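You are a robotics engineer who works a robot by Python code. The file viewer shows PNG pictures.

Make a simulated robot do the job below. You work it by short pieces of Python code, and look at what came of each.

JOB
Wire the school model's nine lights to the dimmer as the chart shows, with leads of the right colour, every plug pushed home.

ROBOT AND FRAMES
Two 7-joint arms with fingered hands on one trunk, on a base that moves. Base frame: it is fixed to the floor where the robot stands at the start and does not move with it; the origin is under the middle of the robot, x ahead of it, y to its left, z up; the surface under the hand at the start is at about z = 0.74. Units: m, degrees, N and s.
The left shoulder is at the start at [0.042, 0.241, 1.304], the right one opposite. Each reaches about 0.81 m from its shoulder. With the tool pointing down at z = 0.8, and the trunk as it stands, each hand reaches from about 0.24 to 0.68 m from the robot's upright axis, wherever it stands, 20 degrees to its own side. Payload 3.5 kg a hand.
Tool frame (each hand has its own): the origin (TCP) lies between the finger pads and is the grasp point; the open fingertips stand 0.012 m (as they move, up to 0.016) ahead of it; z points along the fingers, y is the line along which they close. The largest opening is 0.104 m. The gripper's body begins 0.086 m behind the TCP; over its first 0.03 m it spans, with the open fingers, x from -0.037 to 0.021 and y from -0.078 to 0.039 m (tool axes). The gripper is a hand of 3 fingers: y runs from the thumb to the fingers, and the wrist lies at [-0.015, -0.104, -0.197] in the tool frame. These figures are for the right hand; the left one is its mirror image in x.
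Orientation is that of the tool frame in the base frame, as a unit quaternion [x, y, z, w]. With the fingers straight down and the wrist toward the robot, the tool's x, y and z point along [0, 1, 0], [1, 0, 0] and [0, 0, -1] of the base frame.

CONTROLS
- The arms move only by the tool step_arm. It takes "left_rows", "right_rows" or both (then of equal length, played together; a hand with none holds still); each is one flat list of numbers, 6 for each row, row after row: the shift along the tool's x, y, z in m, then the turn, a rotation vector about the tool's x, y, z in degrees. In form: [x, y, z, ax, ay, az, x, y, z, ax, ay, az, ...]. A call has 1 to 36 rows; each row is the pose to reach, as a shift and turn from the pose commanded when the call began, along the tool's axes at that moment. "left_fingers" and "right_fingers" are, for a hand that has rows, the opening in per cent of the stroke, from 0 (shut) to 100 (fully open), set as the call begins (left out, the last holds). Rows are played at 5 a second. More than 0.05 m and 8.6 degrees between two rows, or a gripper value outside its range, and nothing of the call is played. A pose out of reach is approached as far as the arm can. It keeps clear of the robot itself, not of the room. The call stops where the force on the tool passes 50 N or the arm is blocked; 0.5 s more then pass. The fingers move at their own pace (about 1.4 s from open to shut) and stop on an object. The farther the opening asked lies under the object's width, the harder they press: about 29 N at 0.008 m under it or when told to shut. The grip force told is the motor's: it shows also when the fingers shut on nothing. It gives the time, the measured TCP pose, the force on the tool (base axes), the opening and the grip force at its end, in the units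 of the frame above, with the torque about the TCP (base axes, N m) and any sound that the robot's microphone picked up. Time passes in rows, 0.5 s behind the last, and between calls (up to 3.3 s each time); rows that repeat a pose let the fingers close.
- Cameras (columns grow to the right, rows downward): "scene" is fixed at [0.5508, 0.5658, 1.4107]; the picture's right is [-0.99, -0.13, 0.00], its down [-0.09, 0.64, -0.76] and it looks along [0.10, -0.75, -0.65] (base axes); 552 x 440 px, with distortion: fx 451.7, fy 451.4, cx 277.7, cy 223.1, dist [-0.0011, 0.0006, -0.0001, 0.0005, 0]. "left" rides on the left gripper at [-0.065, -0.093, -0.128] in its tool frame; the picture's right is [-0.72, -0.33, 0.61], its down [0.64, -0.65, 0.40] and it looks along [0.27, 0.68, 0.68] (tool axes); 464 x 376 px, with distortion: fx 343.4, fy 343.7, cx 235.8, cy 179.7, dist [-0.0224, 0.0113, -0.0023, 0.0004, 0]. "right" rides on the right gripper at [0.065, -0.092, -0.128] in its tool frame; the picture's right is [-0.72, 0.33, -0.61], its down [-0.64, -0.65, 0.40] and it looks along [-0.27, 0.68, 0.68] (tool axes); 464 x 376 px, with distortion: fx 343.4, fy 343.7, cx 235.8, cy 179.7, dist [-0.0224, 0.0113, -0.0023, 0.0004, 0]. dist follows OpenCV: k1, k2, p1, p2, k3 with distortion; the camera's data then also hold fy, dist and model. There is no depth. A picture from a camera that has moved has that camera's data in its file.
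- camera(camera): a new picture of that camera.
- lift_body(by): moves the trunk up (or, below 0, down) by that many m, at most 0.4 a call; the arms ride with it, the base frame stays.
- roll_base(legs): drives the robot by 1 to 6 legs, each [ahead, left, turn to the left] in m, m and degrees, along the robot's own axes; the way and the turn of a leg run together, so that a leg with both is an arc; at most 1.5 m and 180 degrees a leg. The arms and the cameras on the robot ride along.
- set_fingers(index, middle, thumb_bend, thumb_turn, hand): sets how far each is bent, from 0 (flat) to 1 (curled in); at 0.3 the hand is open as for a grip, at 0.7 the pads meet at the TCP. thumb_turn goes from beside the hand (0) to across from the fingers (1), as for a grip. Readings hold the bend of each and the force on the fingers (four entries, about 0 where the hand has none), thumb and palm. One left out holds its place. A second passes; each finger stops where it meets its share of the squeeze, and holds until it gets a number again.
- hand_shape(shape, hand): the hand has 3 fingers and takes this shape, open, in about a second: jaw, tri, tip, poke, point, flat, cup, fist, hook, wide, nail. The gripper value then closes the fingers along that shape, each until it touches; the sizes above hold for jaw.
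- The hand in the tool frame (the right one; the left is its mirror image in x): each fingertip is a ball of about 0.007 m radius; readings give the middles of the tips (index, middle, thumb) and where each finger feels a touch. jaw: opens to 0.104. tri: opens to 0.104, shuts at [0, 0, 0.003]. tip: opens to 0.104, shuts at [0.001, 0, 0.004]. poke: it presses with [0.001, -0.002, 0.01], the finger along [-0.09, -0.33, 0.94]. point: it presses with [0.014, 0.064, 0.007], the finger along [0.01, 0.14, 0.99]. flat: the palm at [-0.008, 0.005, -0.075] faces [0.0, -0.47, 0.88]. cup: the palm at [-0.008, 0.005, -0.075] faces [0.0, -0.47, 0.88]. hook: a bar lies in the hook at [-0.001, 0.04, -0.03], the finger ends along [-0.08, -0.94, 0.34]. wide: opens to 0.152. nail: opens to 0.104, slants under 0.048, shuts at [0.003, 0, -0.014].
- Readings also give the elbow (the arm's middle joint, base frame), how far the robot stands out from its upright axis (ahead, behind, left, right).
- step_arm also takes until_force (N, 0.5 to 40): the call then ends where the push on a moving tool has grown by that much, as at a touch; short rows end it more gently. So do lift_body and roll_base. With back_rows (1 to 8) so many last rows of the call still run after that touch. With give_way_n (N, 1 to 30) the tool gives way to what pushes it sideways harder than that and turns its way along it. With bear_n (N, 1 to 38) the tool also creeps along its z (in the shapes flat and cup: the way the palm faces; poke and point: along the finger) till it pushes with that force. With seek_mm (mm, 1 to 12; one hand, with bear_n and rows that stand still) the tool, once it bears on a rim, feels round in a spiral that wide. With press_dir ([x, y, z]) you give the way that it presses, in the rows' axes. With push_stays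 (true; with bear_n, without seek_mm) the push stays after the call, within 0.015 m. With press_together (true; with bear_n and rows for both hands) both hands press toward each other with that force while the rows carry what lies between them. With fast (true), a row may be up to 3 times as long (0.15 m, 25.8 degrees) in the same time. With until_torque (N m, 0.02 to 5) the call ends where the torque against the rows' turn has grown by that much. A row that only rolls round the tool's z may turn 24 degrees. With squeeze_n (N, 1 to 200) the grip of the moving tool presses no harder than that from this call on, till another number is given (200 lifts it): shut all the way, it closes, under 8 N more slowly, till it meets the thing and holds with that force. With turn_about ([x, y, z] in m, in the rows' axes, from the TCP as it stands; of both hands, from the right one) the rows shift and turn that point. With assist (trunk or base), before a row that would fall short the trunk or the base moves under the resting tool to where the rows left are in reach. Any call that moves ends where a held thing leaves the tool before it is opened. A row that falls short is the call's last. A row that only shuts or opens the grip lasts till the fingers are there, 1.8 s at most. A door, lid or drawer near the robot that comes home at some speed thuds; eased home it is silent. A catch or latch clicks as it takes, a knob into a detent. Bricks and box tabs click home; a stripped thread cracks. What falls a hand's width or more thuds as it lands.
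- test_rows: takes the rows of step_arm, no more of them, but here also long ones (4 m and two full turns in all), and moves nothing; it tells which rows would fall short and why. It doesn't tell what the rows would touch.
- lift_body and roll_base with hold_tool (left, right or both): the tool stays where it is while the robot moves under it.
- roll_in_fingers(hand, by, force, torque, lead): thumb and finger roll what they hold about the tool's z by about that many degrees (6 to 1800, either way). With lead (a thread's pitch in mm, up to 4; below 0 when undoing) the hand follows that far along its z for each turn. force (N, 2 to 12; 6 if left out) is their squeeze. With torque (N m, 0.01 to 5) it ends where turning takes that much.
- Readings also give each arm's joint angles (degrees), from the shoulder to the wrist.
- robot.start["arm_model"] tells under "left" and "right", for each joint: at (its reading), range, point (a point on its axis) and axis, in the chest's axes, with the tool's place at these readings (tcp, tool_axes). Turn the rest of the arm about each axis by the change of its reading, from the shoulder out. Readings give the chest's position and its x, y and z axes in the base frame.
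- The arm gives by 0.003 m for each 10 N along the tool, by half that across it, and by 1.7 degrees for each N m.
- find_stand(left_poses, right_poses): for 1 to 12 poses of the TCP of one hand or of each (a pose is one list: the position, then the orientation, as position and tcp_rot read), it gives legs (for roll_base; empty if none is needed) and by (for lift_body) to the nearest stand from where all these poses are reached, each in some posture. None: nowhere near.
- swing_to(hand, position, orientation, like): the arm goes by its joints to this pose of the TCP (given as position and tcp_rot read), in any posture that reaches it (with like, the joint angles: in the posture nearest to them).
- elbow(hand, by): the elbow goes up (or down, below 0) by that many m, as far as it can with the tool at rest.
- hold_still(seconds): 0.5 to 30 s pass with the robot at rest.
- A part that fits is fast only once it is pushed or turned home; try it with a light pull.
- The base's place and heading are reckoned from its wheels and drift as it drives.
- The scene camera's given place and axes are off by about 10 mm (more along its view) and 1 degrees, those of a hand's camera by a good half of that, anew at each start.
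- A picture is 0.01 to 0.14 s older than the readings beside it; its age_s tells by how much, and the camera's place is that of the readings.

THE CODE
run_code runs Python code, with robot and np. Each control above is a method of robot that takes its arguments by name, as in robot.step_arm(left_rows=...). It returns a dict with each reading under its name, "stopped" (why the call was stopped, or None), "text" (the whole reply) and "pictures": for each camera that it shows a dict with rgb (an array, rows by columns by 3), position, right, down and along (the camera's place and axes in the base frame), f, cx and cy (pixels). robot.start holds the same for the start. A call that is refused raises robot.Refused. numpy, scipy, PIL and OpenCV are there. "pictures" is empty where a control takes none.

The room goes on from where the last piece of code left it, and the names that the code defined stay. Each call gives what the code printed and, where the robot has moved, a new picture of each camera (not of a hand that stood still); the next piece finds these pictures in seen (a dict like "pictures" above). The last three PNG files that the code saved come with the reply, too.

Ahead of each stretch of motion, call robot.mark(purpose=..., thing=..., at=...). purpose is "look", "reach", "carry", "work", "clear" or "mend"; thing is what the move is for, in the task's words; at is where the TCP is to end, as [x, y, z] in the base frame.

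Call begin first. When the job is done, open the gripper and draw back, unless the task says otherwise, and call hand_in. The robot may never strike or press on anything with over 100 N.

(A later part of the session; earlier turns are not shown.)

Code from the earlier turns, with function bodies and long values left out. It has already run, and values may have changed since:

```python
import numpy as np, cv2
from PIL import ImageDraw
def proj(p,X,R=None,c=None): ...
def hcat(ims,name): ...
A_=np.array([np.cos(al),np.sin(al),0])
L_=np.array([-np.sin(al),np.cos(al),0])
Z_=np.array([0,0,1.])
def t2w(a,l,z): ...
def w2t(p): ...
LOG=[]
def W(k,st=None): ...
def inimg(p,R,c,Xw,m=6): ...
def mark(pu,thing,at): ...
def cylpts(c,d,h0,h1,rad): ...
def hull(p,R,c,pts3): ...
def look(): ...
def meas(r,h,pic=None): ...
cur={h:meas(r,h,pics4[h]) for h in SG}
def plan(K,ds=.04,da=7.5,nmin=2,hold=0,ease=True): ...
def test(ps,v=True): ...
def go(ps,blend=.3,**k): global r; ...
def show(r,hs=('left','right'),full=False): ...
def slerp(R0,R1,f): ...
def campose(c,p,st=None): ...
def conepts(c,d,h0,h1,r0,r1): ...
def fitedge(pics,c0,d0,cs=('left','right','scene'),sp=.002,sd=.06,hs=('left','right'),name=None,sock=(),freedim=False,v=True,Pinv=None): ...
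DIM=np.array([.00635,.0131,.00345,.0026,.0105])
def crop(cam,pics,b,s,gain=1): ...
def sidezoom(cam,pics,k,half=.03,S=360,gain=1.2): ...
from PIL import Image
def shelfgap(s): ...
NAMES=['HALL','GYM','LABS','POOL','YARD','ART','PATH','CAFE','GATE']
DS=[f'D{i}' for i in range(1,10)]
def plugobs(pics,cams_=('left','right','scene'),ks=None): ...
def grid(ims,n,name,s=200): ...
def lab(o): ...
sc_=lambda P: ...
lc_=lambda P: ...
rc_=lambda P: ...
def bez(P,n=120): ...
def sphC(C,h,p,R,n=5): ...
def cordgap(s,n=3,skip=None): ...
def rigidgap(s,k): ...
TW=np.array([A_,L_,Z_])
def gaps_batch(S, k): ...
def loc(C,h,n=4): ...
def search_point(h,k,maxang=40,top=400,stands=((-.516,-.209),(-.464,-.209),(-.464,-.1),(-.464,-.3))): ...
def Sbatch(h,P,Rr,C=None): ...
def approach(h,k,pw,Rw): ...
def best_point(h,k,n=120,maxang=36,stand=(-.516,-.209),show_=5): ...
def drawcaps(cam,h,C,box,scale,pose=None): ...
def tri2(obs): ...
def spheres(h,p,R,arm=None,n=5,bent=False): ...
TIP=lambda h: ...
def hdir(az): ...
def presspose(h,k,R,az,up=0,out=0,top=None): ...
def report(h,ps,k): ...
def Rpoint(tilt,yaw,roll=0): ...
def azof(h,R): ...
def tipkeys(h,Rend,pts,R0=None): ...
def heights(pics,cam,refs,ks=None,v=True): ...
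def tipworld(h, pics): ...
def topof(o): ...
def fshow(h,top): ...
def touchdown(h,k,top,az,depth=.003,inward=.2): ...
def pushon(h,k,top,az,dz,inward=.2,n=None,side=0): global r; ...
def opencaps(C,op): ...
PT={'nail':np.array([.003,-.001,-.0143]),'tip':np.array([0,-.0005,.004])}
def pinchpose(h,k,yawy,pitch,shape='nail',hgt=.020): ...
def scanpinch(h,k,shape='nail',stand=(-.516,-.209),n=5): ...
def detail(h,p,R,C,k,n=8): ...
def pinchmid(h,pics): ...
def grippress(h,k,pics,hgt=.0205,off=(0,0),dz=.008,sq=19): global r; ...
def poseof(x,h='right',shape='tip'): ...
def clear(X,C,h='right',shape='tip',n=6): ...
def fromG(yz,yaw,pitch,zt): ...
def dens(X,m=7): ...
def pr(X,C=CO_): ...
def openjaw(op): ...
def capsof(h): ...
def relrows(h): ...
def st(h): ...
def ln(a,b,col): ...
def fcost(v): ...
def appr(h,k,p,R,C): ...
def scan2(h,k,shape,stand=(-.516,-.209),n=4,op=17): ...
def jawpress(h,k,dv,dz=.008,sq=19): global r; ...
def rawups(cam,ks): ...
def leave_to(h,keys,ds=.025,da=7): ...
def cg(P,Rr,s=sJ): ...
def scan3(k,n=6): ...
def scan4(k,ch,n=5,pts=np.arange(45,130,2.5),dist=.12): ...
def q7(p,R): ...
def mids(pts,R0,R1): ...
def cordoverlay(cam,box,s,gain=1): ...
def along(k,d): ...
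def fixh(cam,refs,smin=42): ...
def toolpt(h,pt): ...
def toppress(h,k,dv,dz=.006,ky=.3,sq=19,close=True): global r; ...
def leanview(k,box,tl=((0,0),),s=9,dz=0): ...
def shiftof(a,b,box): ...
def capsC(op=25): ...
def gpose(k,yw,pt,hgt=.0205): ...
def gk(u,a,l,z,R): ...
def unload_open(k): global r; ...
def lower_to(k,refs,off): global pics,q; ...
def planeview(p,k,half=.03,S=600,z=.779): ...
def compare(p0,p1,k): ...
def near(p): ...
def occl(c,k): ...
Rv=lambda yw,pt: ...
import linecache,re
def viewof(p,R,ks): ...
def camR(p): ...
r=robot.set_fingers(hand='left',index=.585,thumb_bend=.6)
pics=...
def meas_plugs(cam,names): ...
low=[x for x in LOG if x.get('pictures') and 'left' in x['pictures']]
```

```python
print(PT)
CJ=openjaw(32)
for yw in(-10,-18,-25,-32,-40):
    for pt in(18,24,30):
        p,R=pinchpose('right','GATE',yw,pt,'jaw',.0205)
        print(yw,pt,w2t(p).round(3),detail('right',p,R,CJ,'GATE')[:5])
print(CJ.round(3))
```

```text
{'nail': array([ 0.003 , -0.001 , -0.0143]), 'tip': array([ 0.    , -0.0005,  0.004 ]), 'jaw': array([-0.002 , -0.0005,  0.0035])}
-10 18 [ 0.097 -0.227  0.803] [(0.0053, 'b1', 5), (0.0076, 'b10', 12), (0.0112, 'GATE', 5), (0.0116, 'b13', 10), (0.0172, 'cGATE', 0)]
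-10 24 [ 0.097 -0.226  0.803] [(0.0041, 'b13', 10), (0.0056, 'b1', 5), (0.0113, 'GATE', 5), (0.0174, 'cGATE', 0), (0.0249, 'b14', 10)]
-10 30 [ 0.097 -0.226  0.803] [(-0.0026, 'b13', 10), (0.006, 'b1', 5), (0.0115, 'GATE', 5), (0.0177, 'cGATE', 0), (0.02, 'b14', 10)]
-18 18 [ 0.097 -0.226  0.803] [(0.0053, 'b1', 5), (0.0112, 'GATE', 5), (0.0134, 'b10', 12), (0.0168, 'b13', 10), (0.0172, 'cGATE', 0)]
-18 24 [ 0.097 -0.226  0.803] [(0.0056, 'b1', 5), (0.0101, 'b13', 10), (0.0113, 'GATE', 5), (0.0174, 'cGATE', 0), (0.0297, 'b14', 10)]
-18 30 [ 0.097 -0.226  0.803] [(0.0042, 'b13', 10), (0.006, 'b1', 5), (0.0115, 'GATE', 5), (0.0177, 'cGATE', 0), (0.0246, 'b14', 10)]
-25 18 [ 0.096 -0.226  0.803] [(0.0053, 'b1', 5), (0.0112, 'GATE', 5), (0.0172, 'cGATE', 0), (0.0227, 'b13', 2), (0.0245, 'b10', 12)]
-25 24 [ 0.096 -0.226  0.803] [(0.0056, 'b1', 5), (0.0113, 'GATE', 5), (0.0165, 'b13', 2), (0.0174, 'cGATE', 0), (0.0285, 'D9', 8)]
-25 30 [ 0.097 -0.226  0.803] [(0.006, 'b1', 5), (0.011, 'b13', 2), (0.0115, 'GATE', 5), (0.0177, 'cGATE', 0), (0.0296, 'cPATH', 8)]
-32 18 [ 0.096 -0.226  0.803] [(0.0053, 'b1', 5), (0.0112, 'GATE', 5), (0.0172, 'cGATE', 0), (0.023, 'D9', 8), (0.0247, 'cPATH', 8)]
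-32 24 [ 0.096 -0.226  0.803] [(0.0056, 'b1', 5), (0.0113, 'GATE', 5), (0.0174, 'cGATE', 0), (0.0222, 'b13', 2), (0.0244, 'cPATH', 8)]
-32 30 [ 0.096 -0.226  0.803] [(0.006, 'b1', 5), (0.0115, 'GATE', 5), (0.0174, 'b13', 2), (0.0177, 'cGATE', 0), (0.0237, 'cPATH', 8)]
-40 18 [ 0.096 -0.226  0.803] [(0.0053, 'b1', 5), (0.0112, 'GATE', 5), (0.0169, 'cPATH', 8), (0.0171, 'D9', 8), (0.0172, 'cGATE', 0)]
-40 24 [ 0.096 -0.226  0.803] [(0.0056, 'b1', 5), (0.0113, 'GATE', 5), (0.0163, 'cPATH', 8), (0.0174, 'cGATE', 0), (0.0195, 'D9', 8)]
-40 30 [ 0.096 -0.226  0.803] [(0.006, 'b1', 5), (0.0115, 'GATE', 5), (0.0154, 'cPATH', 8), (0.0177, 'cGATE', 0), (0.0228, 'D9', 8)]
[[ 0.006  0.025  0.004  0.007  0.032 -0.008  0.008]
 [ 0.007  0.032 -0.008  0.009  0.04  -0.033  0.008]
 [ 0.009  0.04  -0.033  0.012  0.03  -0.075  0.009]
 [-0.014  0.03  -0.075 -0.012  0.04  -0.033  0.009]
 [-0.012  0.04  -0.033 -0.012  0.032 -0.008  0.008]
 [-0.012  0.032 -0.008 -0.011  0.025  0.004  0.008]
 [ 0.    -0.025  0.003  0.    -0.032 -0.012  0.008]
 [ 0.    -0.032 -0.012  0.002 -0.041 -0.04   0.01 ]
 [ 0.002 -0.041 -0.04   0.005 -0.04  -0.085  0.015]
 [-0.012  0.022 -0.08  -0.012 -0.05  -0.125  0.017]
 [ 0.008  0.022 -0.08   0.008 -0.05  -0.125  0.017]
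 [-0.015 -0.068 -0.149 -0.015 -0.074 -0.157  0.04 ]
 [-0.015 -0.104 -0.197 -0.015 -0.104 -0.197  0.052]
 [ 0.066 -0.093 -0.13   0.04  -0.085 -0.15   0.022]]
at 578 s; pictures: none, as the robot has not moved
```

```python
pG,RG=pinchpose('right','GATE',-32,20,'jaw',.0205); fG=np.r_[RG[:2,2],0]; fG/=np.linalg.norm(fG)
rest_R=cur['right']
KG=[(.45,t2w(.02,-.322,.862),slerp(cur['right'][1],RG,.6)),(.75,pG-.05*fG+.016*Z_,RG),(1,pG-.017*fG+.003*Z_,RG)]
ps=plan({'right':KG},ds=.025,da=5)
okk=test(ps); cl=[detail('right',p,R,openjaw(max(32,100-14*(i+1))),'none')[0] for i,(p,R) in enumerate(ps['right'])]; print(cl)
if okk and min(c[0] for c in cl)>.006:
    path_gate=[cur['right']]+ps['right']
    mark('reach','plug in GATE, to press it fully home',pG)
    go(ps,right_fingers=32); st('right')
    q,pics=look()
    for k,v in meas_plugs('right',['GATE','CAFE','PATH','ART']).items(): print('  ',k,*v)
    Image.fromarray(np.asarray(pics['right']['rgb'])).resize((1392,1128),Image.BICUBIC).save('a.png')
```

```text
16 rows: every row is in reach
[(0.116, 'b10', 5), (0.1094, 'b10', 5), (0.1024, 'b10', 5), (0.0958, 'b10', 5), (0.0896, 'b10', 4), (0.0811, 'b13', 1), (0.0677, 'b13', 1), (0.0537, 'b13', 1), (0.0404, 'b13', 1), (0.0316, 'b13', 2), (0.0269, 'b13', 2), (0.0188, 'b1', 5), (0.0134, 'b1', 5), (0.0106, 'b1', 5), (0.009, 'b1', 5), (0.0084, 'b1', 5)]
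   None [] F [ 0.3 -0.6  0.6] tcp [ 0.0876 -0.2408  0.8055] w 0.033 g 0.1 [0.0, 0.0, 0.0, 0.0, 0.0, 0.0] 
      tips [[0.0061, 0.0245, 0.005], [-0.0107, 0.0241, 0.0042], [0.0004, -0.0244, 0.0032]] touch None
   GATE 47 -0.9 0.7 1.2
   CAFE 59 -0.7 0.2 0.6
   PATH 59 -0.1 -0.2 2.5
at 583 s; pictures: scene, right, a.png
```

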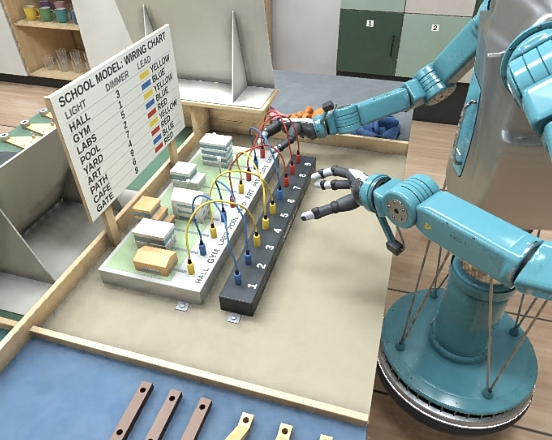

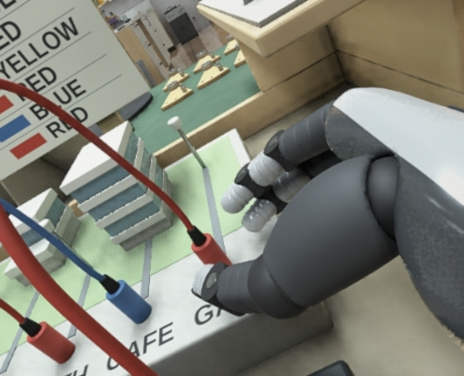

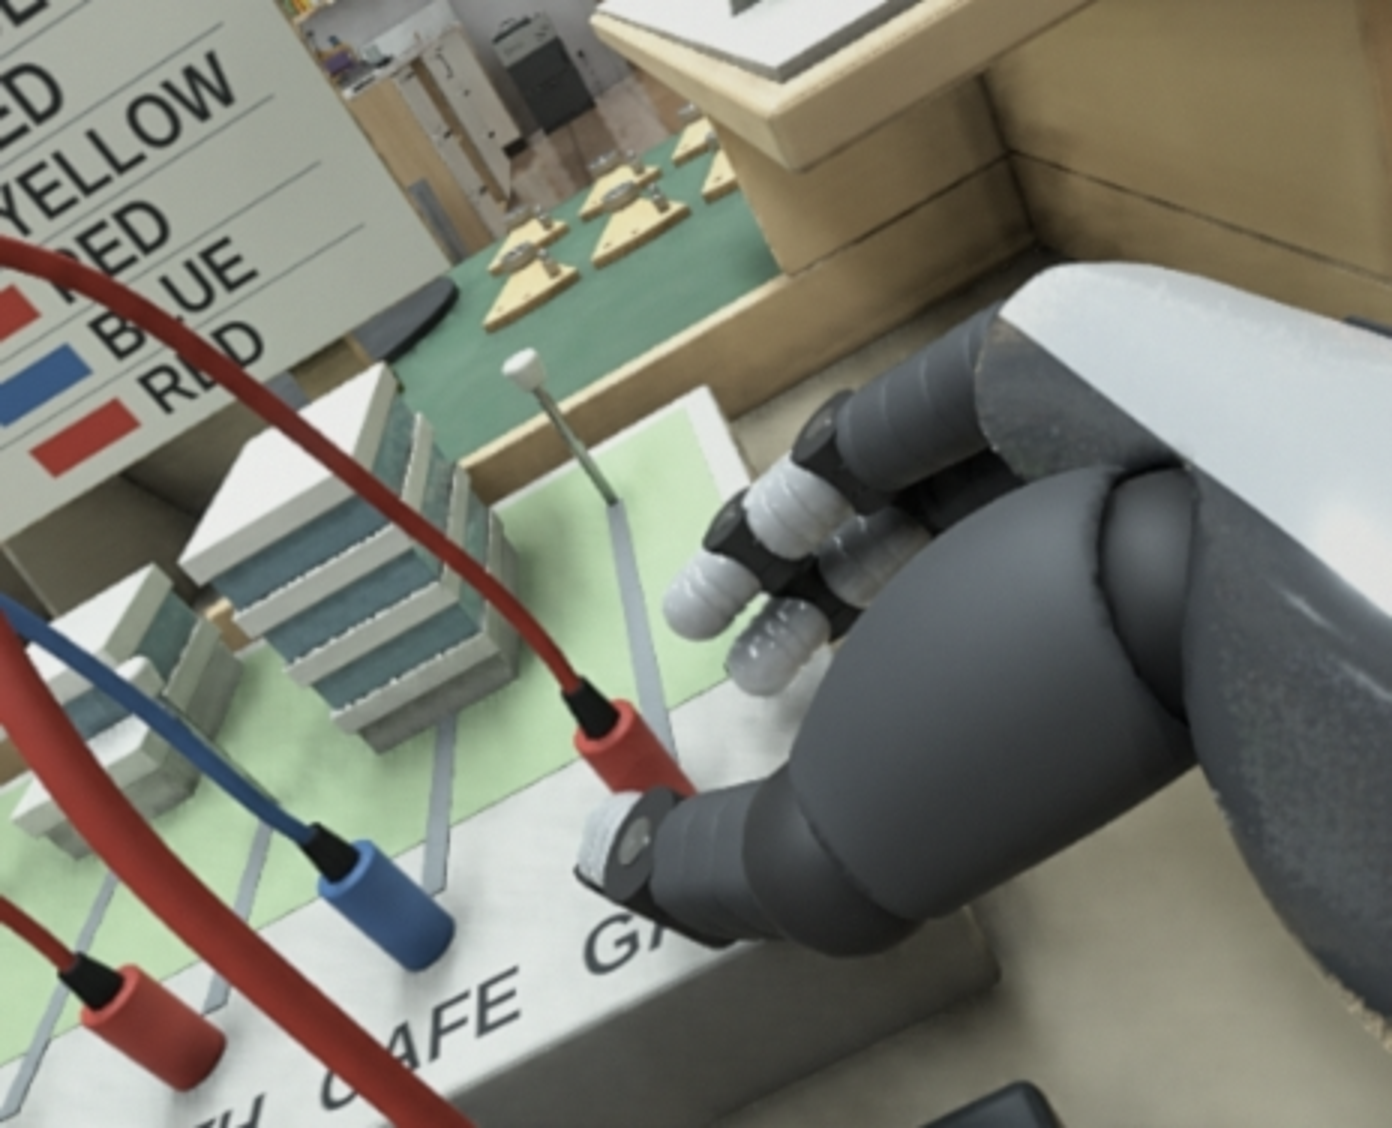

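```python
prevG={k:dict(v) for k,v in pics.items()}
pics['right'].pop('fix',None)
dv=W('GATE')+.0243*Z_+.0003*A_+.0009*L_-toolpt('right',np.array([0,-.0005,.003])); print((TW@dv*1e3).round(1))
p,R=cur['right']; pg=p+dv
mark('reach','plug in GATE, to press it fully home',pg)
go({'right':[(p+dv*u,R) for u in(.35,.72,1)]},blend=0); st('right')
q,pics=look()
print('pad line rel socket',(TW@(toolpt('right',np.array([0,-.0005,.003]))-W('GATE'))*1e3).round(1))
if not r['stopped'] and np.linalg.norm(r['right_ft_force'])<2.5:
    toppress('right','GATE',np.zeros(3),dz=.0075,ky=0,sq=19,close=True)
    q,pics=look()
    for k,v in meas_plugs('right',['GATE','CAFE','PATH']).items(): print('  ',k,*v)
hcat([crop('right',pics,(150,160,310,320),5),crop('left',pics,(225,80,305,160),10)],'a.png')
```

```text
[ 8.4 14.6 -0.5]
   None [] F [-0.8  0.7 -1.7] tcp [ 0.0952 -0.2255  0.8054] w 0.033 g 0.1 [0.0, 0.1, 0.0, 0.1, 0.1, 0.0] 
      tips [[0.0061, 0.0245, 0.005], [-0.0107, 0.0241, 0.0042], [0.0004, -0.0244, 0.0032]] touch None
pad line rel socket [-0.4  1.9 24.5]
   None [] F [ 2.3 -1.1 12.7] tcp [ 0.0966 -0.2245  0.805 ] w 0.0076 g 19.2 [19.5, 8.2, 0.0, 0.0, 16.1, 0.1] 
      tips [[0.0049, 0.0075, 0.0035], [-0.0105, 0.0107, 0.0035], [-0.0001, -0.0101, 0.0017]] touch [[0.002, 0.0059, 0.0023], [-0.0105, 0.0076, 0.004], [-0.0011, -0.0048, 0.0011]]
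   GATE 17 -1.0 -2.5 11.2
   CAFE 58 -0.6 0.7 0.5
   PATH 60 0.0 0.3 2.6
at 587 s; pictures: scene, right, a.png
```

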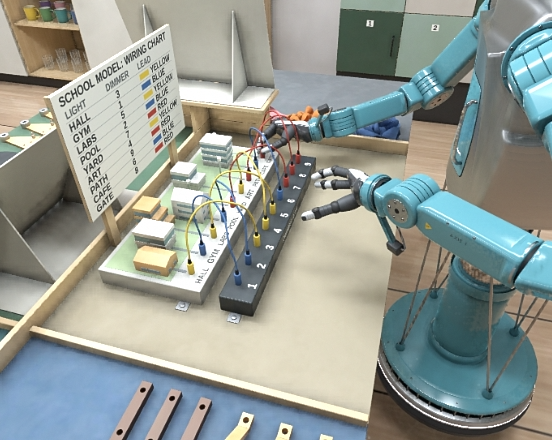

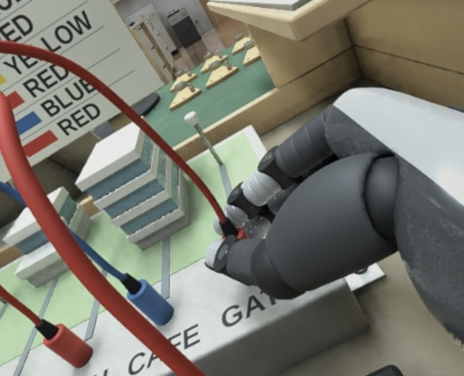

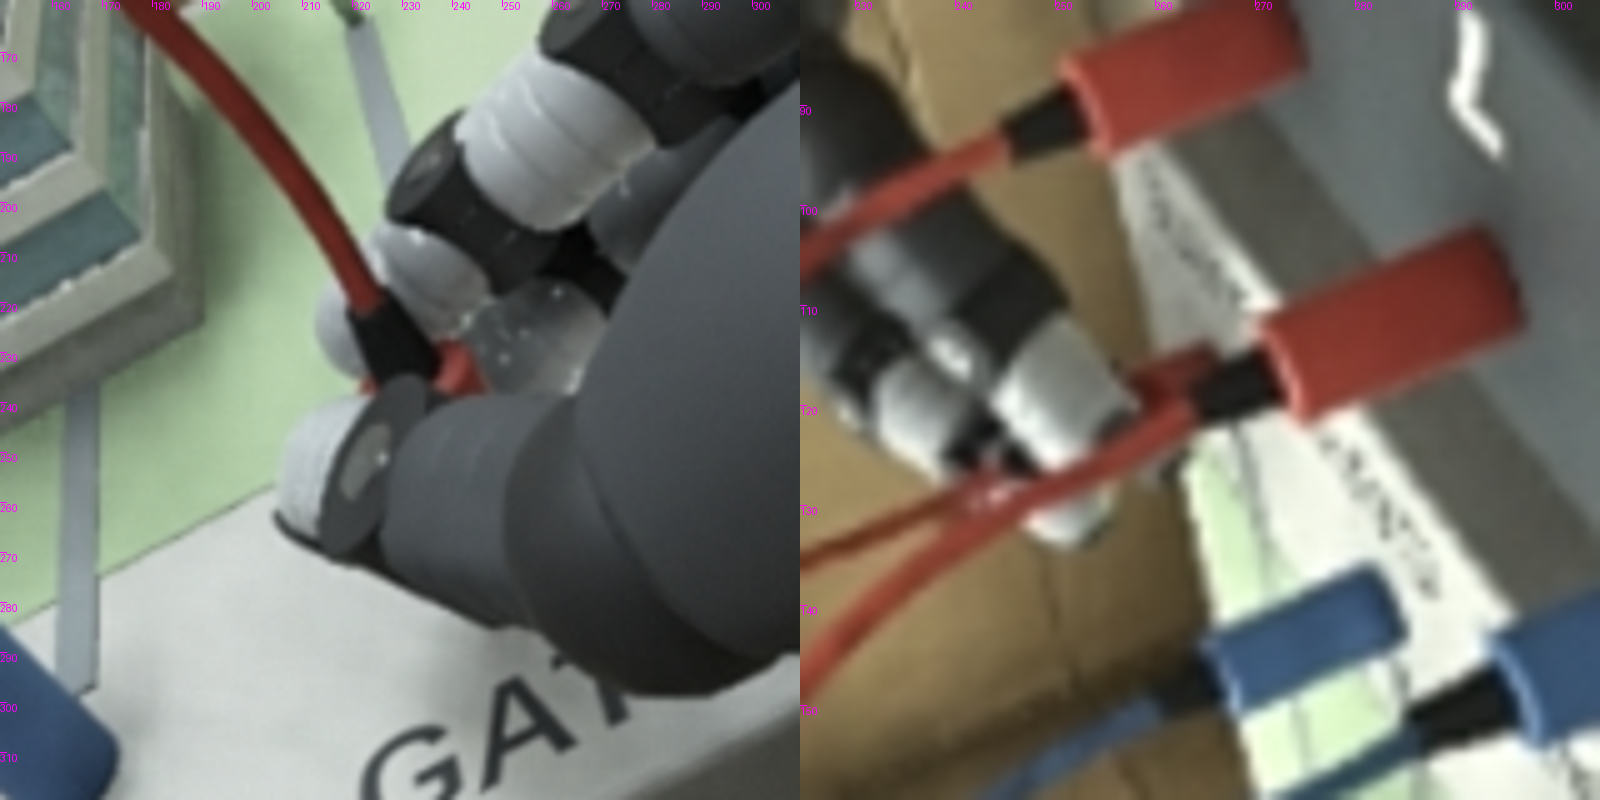

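```python
def leanv(cam,P,k,box,s=9):
    Rc,cc_=campose(cam,P[cam]); I=crop(cam,P,box,s); dr=ImageDraw.Draw(I); b=np.array(box[:2]); d=-Z_; c=W(k)-.0131*d
    for q_ in (cylpts(c,d,-DIM[1],DIM[1],DIM[0]),cylpts(c,d,-DIM[1],-DIM[1],DIM[0]),conepts(c,d,-DIM[1],-DIM[1]-DIM[4],DIM[2],DIM[3])): dr.polygon([tuple(y) for y in (hull(P[cam],Rc,cc_,q_)-b+.5)*s],outline=(255,0,255))
    return I
hcat([crop('left',prevG,(245,100,285,140),20),crop('left',pics,(245,100,285,140),20)],'a.png')
hcat([leanv('right',prevG,'GATE',(170,210,260,300)),leanv('right',pics,'GATE',(195,200,285,290))],'b.png')
print(np.array(prevG['left']['position'])-np.array(pics['left']['position']))
for t_ in r['right_touch']:
    if t_ is not None: print((TW@(toolpt('right',np.array(t_))-W('GATE'))*1e3).round(1))
print(TW@np.array(r['right_wrist_torque']))
```

```text
[0.0006 0.     0.    ]
[ 6.5 -1.  26.4]
[ 6.6 -4.2 14.1]
[-3.7  2.8 23.9]
[-0.0718 -0.1409  0.04  ]
at 587 s; pictures: a.png, b.png
```

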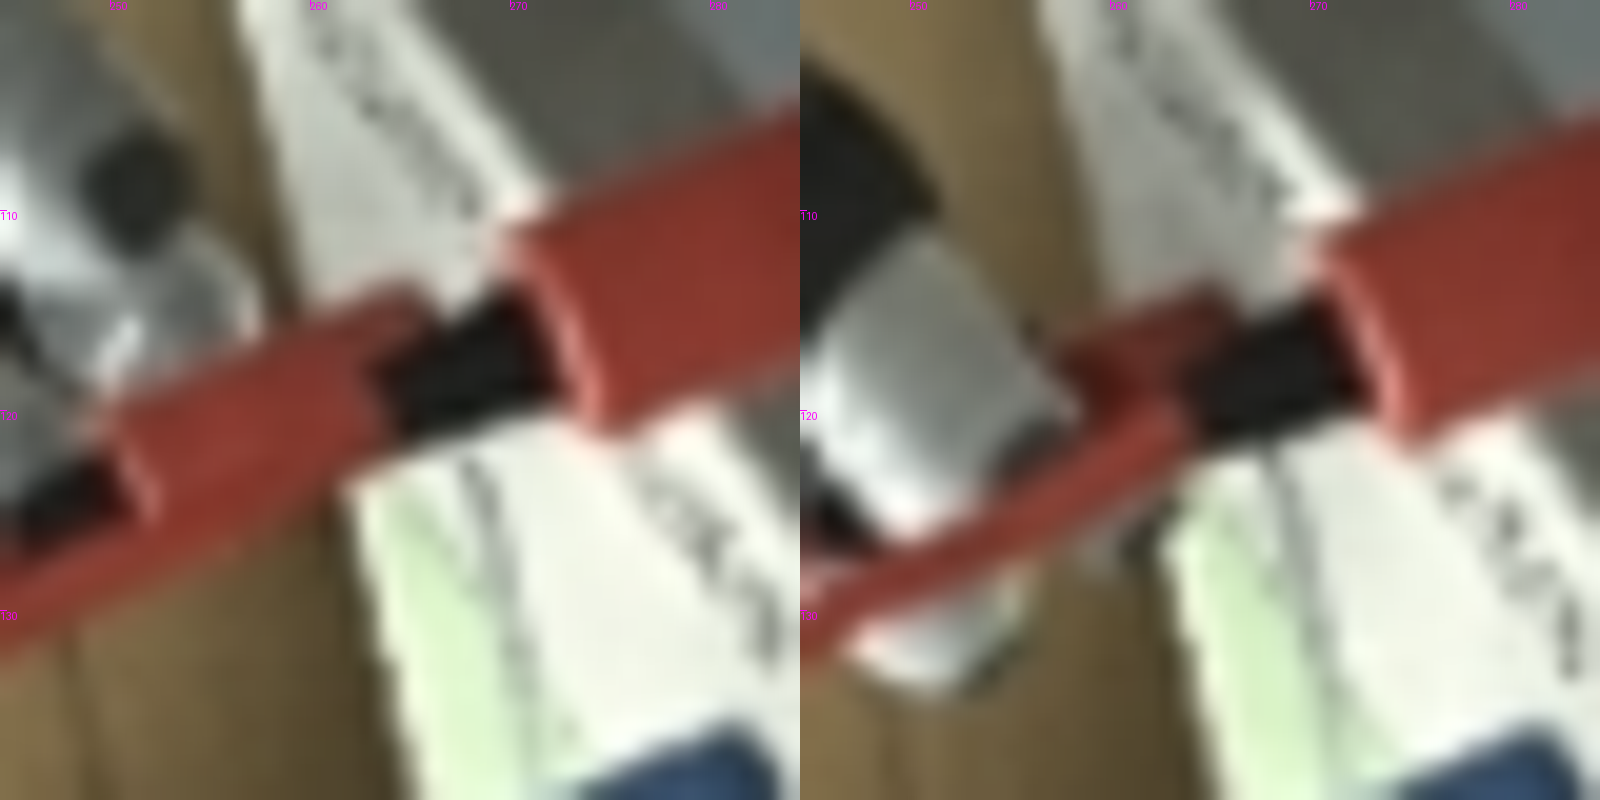

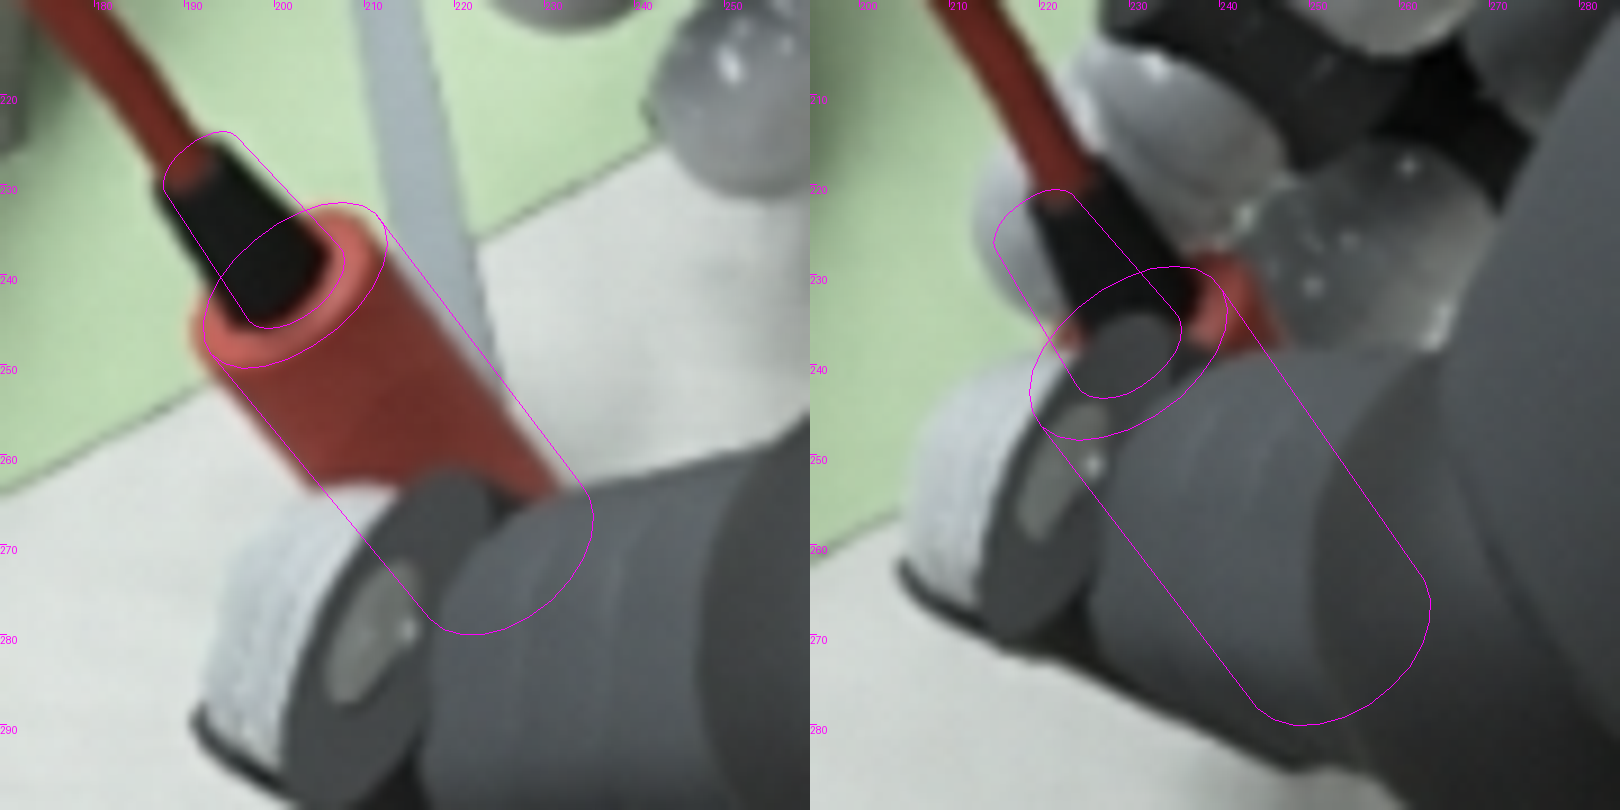

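```python
def pix2h(cam,X,duv):
    Rc,cc_=campose(cam,pics[cam]); u0=proj(pics[cam],X,Rc,cc_)[0]
    J=np.array([proj(pics[cam],X+.001*e,Rc,cc_)[0]-u0 for e in(A_,L_)]).T; return np.linalg.solve(J,duv)
dh=pix2h('right',W('GATE')+.0365*Z_,np.array([5.5,-4.3])); print('cone top off by mm',dh.round(1))
dv=-(dh[0]*A_+dh[1]*L_)*.001*.72*1.3; dv*=min(1,.0035/np.linalg.norm(dv)); dv=dv-.0008*Z_; print((TW@dv*1e3).round(1))
p,R=cur['right']; rows=[(p+dv*u,R) for u in(.35,.7,1)]
mark('work','press the plug in GATE fully home, upright',rows[-1][0]); go({'right':rows},blend=0); st('right')
pv={k:dict(v) for k,v in pics.items()}
q,pics=look()
hcat([crop('left',prevG,(245,100,285,140),20),crop('left',pics,(245,100,285,140),20)],'a.png')
hcat([leanv('right',pv,'GATE',(195,200,285,290)),leanv('right',pics,'GATE',(195,200,285,290))],'b.png')
for t_ in r['right_touch']:
    if t_ is not None: print((TW@(toolpt('right',np.array(t_))-W('GATE'))*1e3).round(1))
```

```text
cone top off by mm [ 1.  -3.3]
[-0.9  3.1 -0.8]
!! off by right [ 0.578  -0.6359  7.299 ]
   None [] F [ 3.  -3.3 13.6] tcp [ 0.0954 -0.2236  0.8041] w 0.0083 g 18.7 [20.5, 9.7, 0.1, 0.1, 15.3, 0.0] 
      tips [[0.0049, 0.0075, 0.0035], [-0.0105, 0.0123, 0.0045], [-0.0001, -0.0101, 0.0017]] touch [[0.002, 0.0062, 0.0039], [-0.0105, 0.0065, 0.0041], [-0.0003, -0.0049, 0.0017]]
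[ 6.5  1.4 25.5]
[ 4.7 -2.2 13.7]
[-4.4  4.9 24. ]
at 588 s; pictures: scene, a.png, b.png
```

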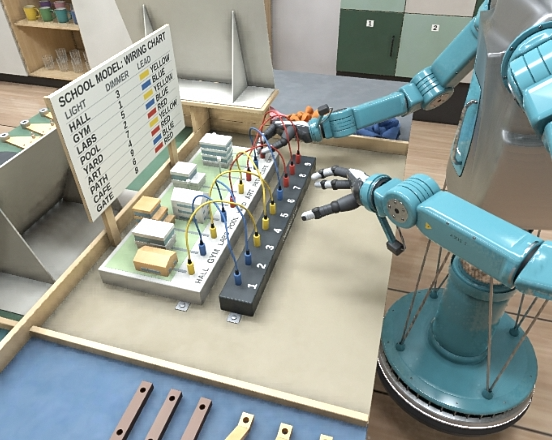

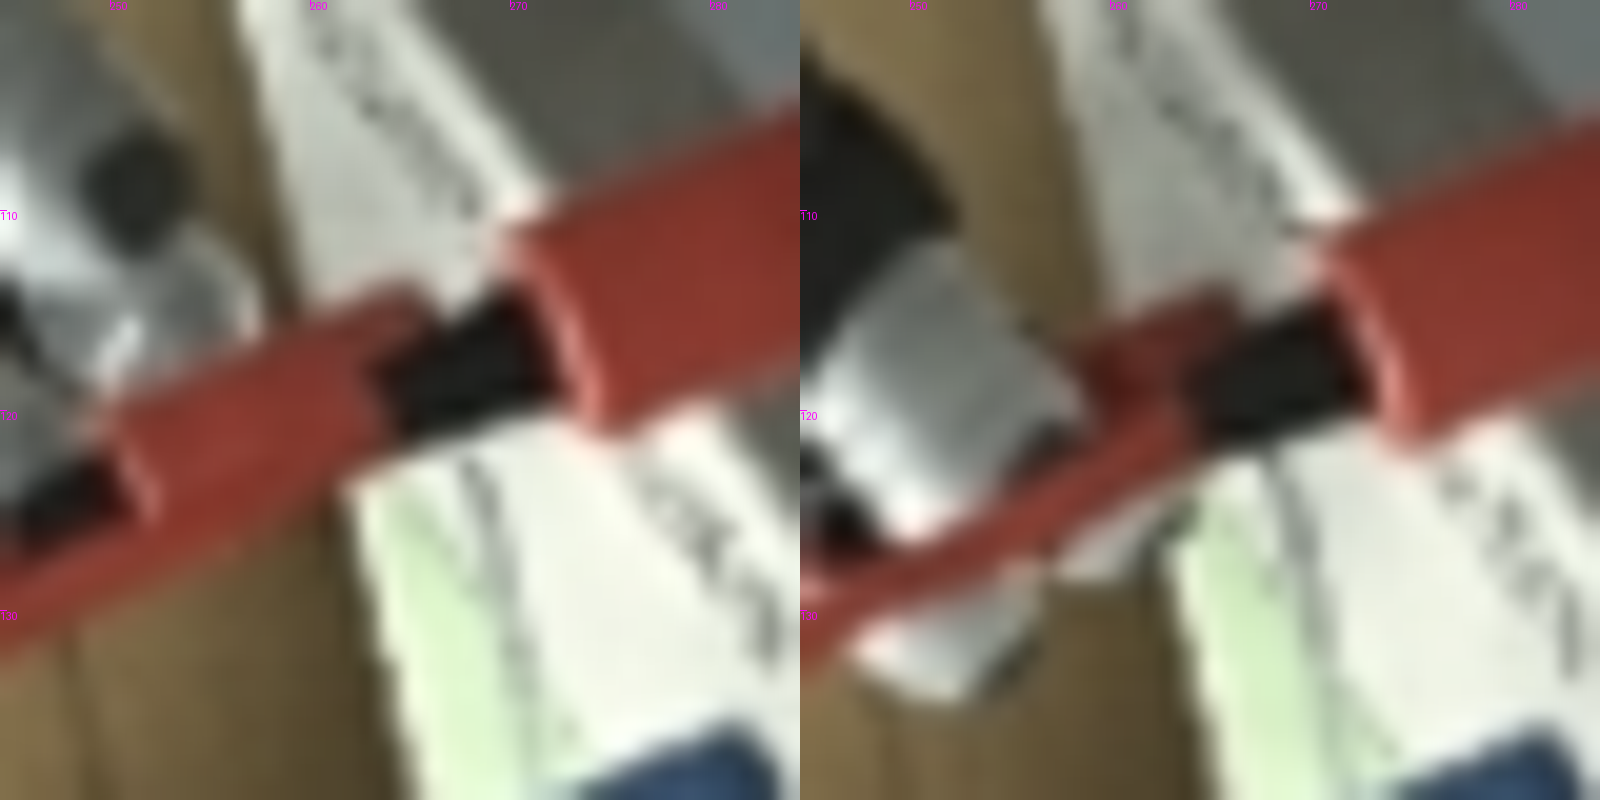

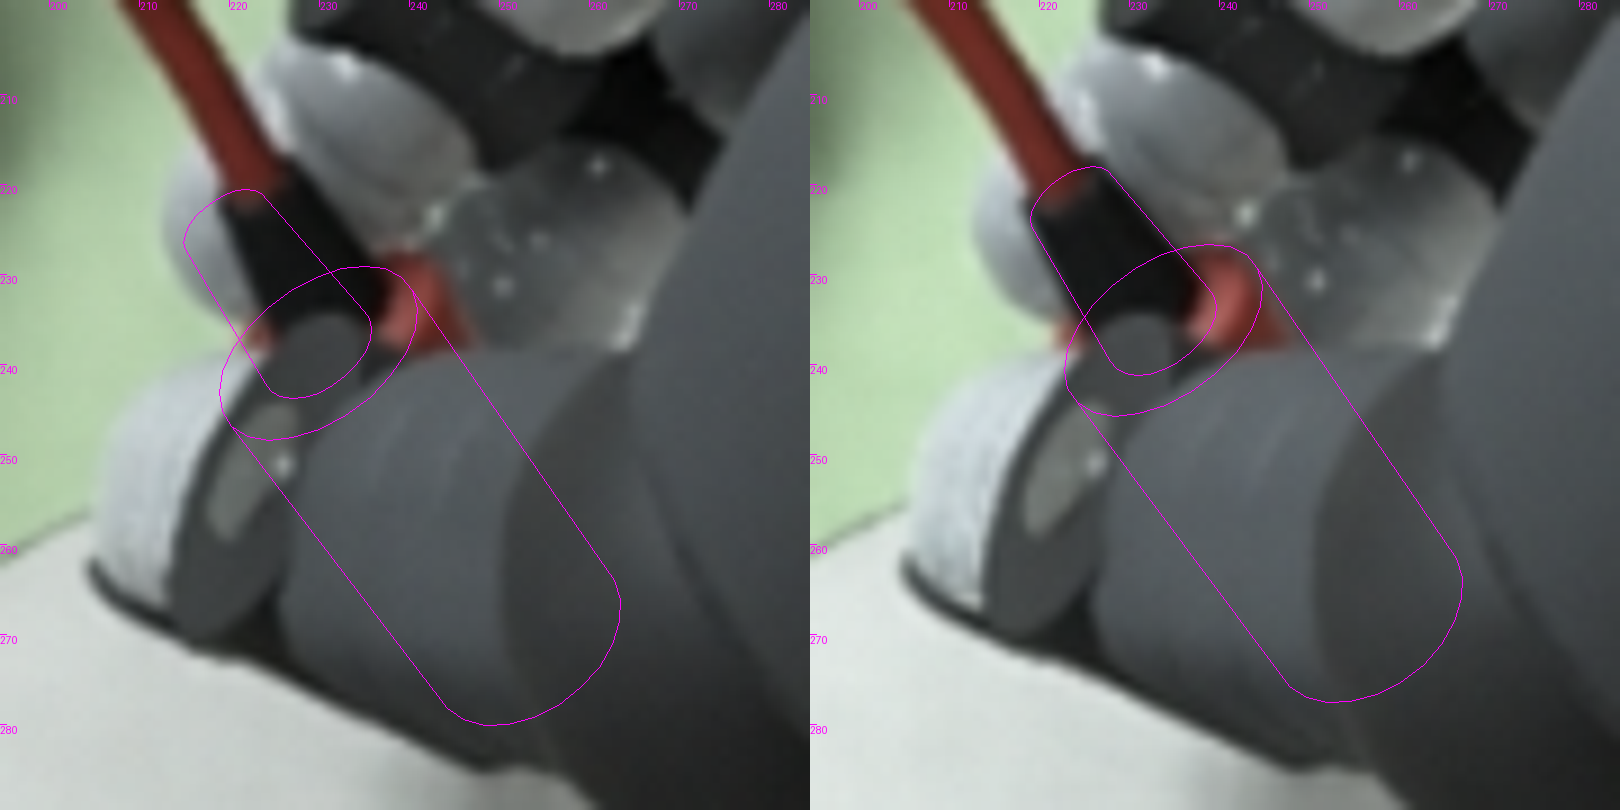

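```python
p,R=cur['right']; pm=meas(r,'right')[0]; p1=pm-.0012*Z_+.0005*A_-.0006*L_
mark('clear','let go of the plug in GATE',pG-.03*fG+.008*Z_)
go({'right':[(p+(p1-p)*.6,R),(p1,R)]},blend=0); st('right')
if np.linalg.norm(cur['right'][0]-p1)>1e-6: print('cur moved')
rows=[(p1,R),(p1,R),(p1-.006*fG+.0005*Z_,R),(p1-.016*fG+.002*Z_,R),(p1-.03*fG+.007*Z_,R)]
go({'right':rows},right_fingers=32); st('right')
q,pics=look()
for k,v in meas_plugs('right',['GATE','CAFE','PATH']).items(): print('  ',k,*v)
hcat([crop('left',prevG,(240,100,285,140),18),crop('left',pics,(240,100,285,140),18)],'a.png')
hcat([sidezoom('right',pics,k,S=600,gain=1.1) for k in['PATH','CAFE','GATE']],'b.png')
```

```text
None [] F [ 2.3 -0.1  5.1] tcp [ 0.096  -0.2235  0.8056] w 0.0077 g 19.1 [15.3, 9.2, 0.0, 0.0, 15.9, 0.0] 
      tips [[0.0049, 0.0075, 0.0035], [-0.0105, 0.0123, 0.0045], [-0.0005, -0.0107, 0.0024]] touch [[0.0013, 0.0065, 0.0022], [-0.0112, 0.0069, 0.0044], [-0.0004, -0.0045, 0.0011]]
   None [] F [0.6 0.4 0.5] tcp [ 0.0785 -0.2491  0.8097] w 0.0334 g 0.1 [0.0, 0.0, 0.0, 0.1, 0.0, 0.0] 
      tips [[0.0054, 0.0232, 0.0023], [-0.0111, 0.0243, 0.0038], [0.0001, -0.0248, 0.0028]] touch None
   GATE 46 -0.5 1.1 2.3
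   CAFE 58 -0.9 0.9 0.3
   PATH 58 -0.1 0.4 3.0
at 592 s; pictures: scene, right, a.png, b.png
```

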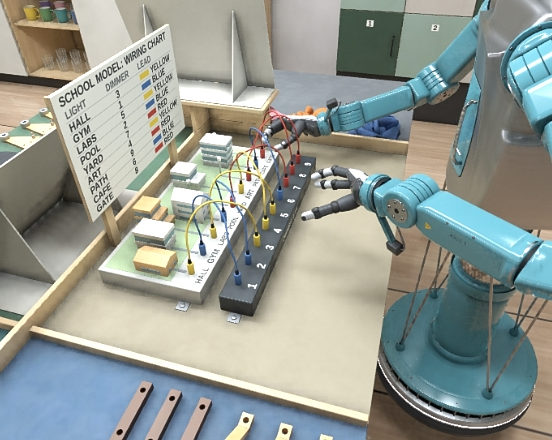

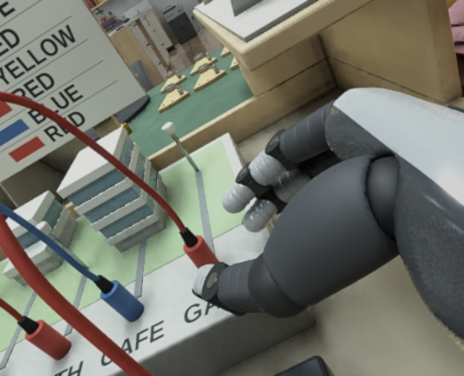

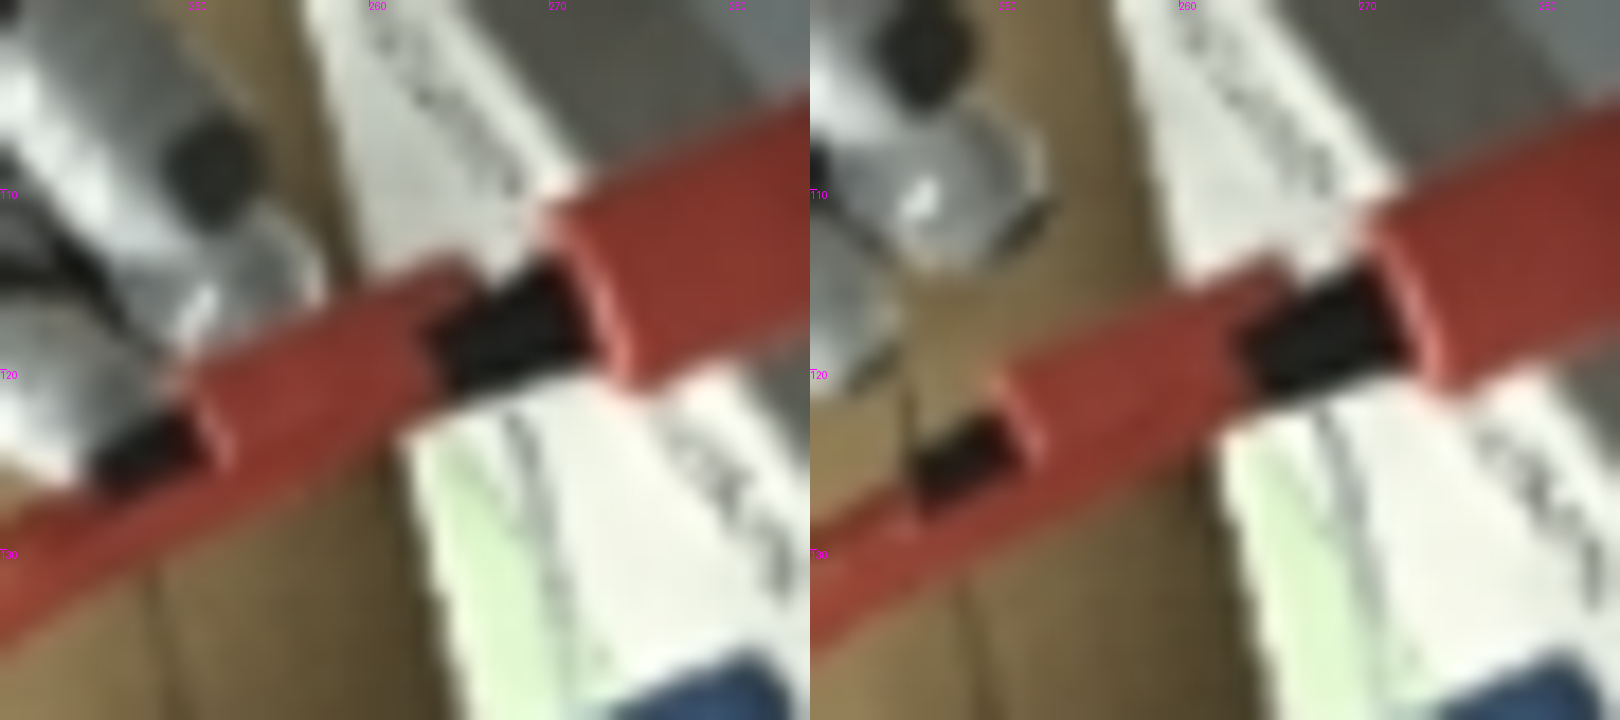

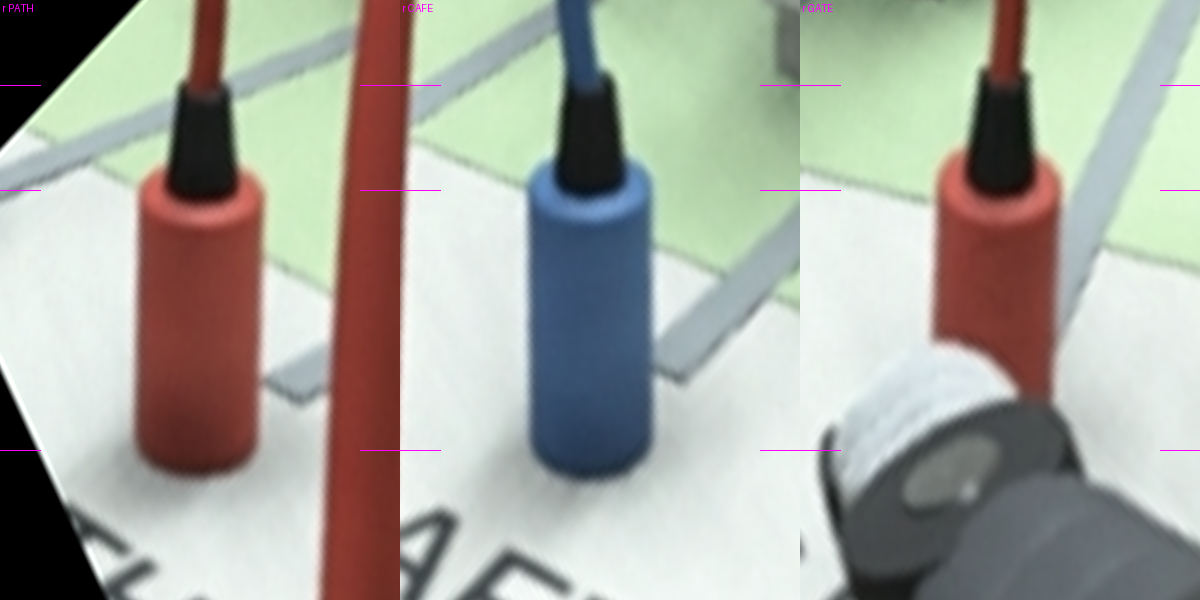

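```python
KB=[(.45,t2w(.03,-.318,.855),slerp(cur['right'][1],rest_R[1],.35)),(1,t2w(-.06,-.375,.93),rest_R[1])]
ps=plan({'right':KB},ds=.028,da=5)
okk=test(ps)
cl=[detail('right',p,R,openjaw(min(100,32+15*(i+2))),'none')[0] for i,(p,R) in enumerate(ps['right'])]; print(cl)
cl2=[detail('right',p,R,openjaw(100),'none')[0] for p,R in [cur['right']]+ps['right']]; print(cl2)
if okk and min(c[0] for c in cl+cl2)>.008:
    mark('clear','open the right hand and draw back from the wired model',ps['right'][-1][0])
    go(ps,right_fingers=100); show(r)
    q,pics=look()
    for cam,names in(('right',['GATE','CAFE','PATH','D9']),('left',['LABS','POOL','YARD','ART','PATH','CAFE','GATE','D3','D4','D5','D6','D7','D8'])):
        print(cam,{k:v[2] for k,v in meas_plugs(cam,names).items()})
    Image.fromarray(np.asarray(pics['scene']['rgb'])[90:330,90:340]).resize((1250,1200),Image.BICUBIC).save('a.png')
```

```text
11 rows: every row is in reach
[(0.0205, 'b1', 5), (0.0185, 'b13', 2), (0.016, 'b13', 1), (0.0147, 'b13', 1), (0.0227, 'b13', 0), (0.0385, 'b13', 0), (0.0557, 'b13', 0), (0.0744, 'b13', 0), (0.0933, 'b13', 0), (0.1101, 'b13', 0), (0.1203, 'b14', 0)]
[(0.0072, 'D9', 7), (0.0072, 'D9', 7), (0.0113, 'D9', 6), (0.0144, 'b13', 1), (0.0147, 'b13', 1), (0.0227, 'b13', 0), (0.0385, 'b13', 0), (0.0557, 'b13', 0), (0.0744, 'b13', 0), (0.0933, 'b13', 0), (0.1101, 'b13', 0), (0.1203, 'b14', 0)]
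at 594 s; pictures: scene
```

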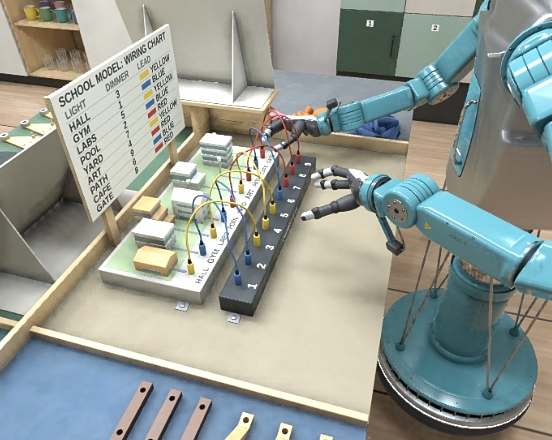

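```python
KB=[(.2,t2w(.055,-.281,.82),cur['right'][1]),(.52,t2w(.008,-.325,.855),slerp(cur['right'][1],rest_R[1],.35)),(1,t2w(-.06,-.375,.93),rest_R[1])]
ps=plan({'right':KB},ds=.028,da=5)
okk=test(ps)
cl=[detail('right',p,R,openjaw(min(100,32+15*(i+2))),'none')[0] for i,(p,R) in enumerate(ps['right'])]; print(cl)
if okk and min(c[0] for c in cl)>.012:
    mark('clear','open the right hand and draw back from the wired model',ps['right'][-1][0])
    go(ps,right_fingers=100); show(r)
    q,pics=look()
    for cam,names in(('right',['GATE','CAFE','PATH','D9']),('left',['LABS','POOL','YARD','ART','PATH','CAFE','GATE','D3','D4','D5','D6','D7','D8'])):
        print(cam,{k:float(v[2]) for k,v in meas_plugs(cam,names).items()})
    Image.fromarray(np.asarray(pics['scene']['rgb'])[90:330,90:340]).resize((1250,1200),Image.BICUBIC).save('a.png')
```

```text
11 rows: every row is in reach
[(0.0179, 'b1', 5), (0.0177, 'D9', 6), (0.018, 'D9', 6), (0.0276, 'b13', 1), (0.036, 'b13', 0), (0.051, 'b13', 0), (0.0672, 'b13', 0), (0.0827, 'b13', 0), (0.0983, 'b10', 5), (0.1112, 'b10', 5), (0.1203, 'b14', 0)]
t 598.3 stopped None []
  left tcp [-0.1054  0.0748  0.8953] cur [-0.1052  0.0749  0.8952] F [-0.2, -0.1, -0.1] T [0.05, 0.01, 0.02] w 0.0963 g 0.0 ff [0.1, 0.1, 0.0, 0.1, 0.0, 0.1]
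      tips [-0.0064, 0.0579, 0.0029] [-0.0004, -0.0593, 0.0001] touch None
  right tcp [-0.0604 -0.3758  0.9301] cur [-0.0601 -0.3752  0.93  ] F [0.5, 0.1, 1.0] T [-0.02, 0.02, -0.01] w 0.0972 g 0.1 ff [0.1, 0.0, 0.1, 0.1, 0.0, 0.0]
      tips [0.0059, 0.058, 0.0023] [0.0003, -0.0585, 0.0014] touch None
right {}
D5 failed ValueError('could not broadcast input array from shape (5,) into shape (68,)')
left {'YARD': 2.5, 'ART': 2.2, 'PATH': 2.0, 'CAFE': 1.8, 'GATE': 2.3, 'D3': 2.2, 'D4': 2.8, 'D6': -4.2, 'D7': 2.5, 'D8': 0.7}
at 598 s; pictures: scene, right, a.png
```

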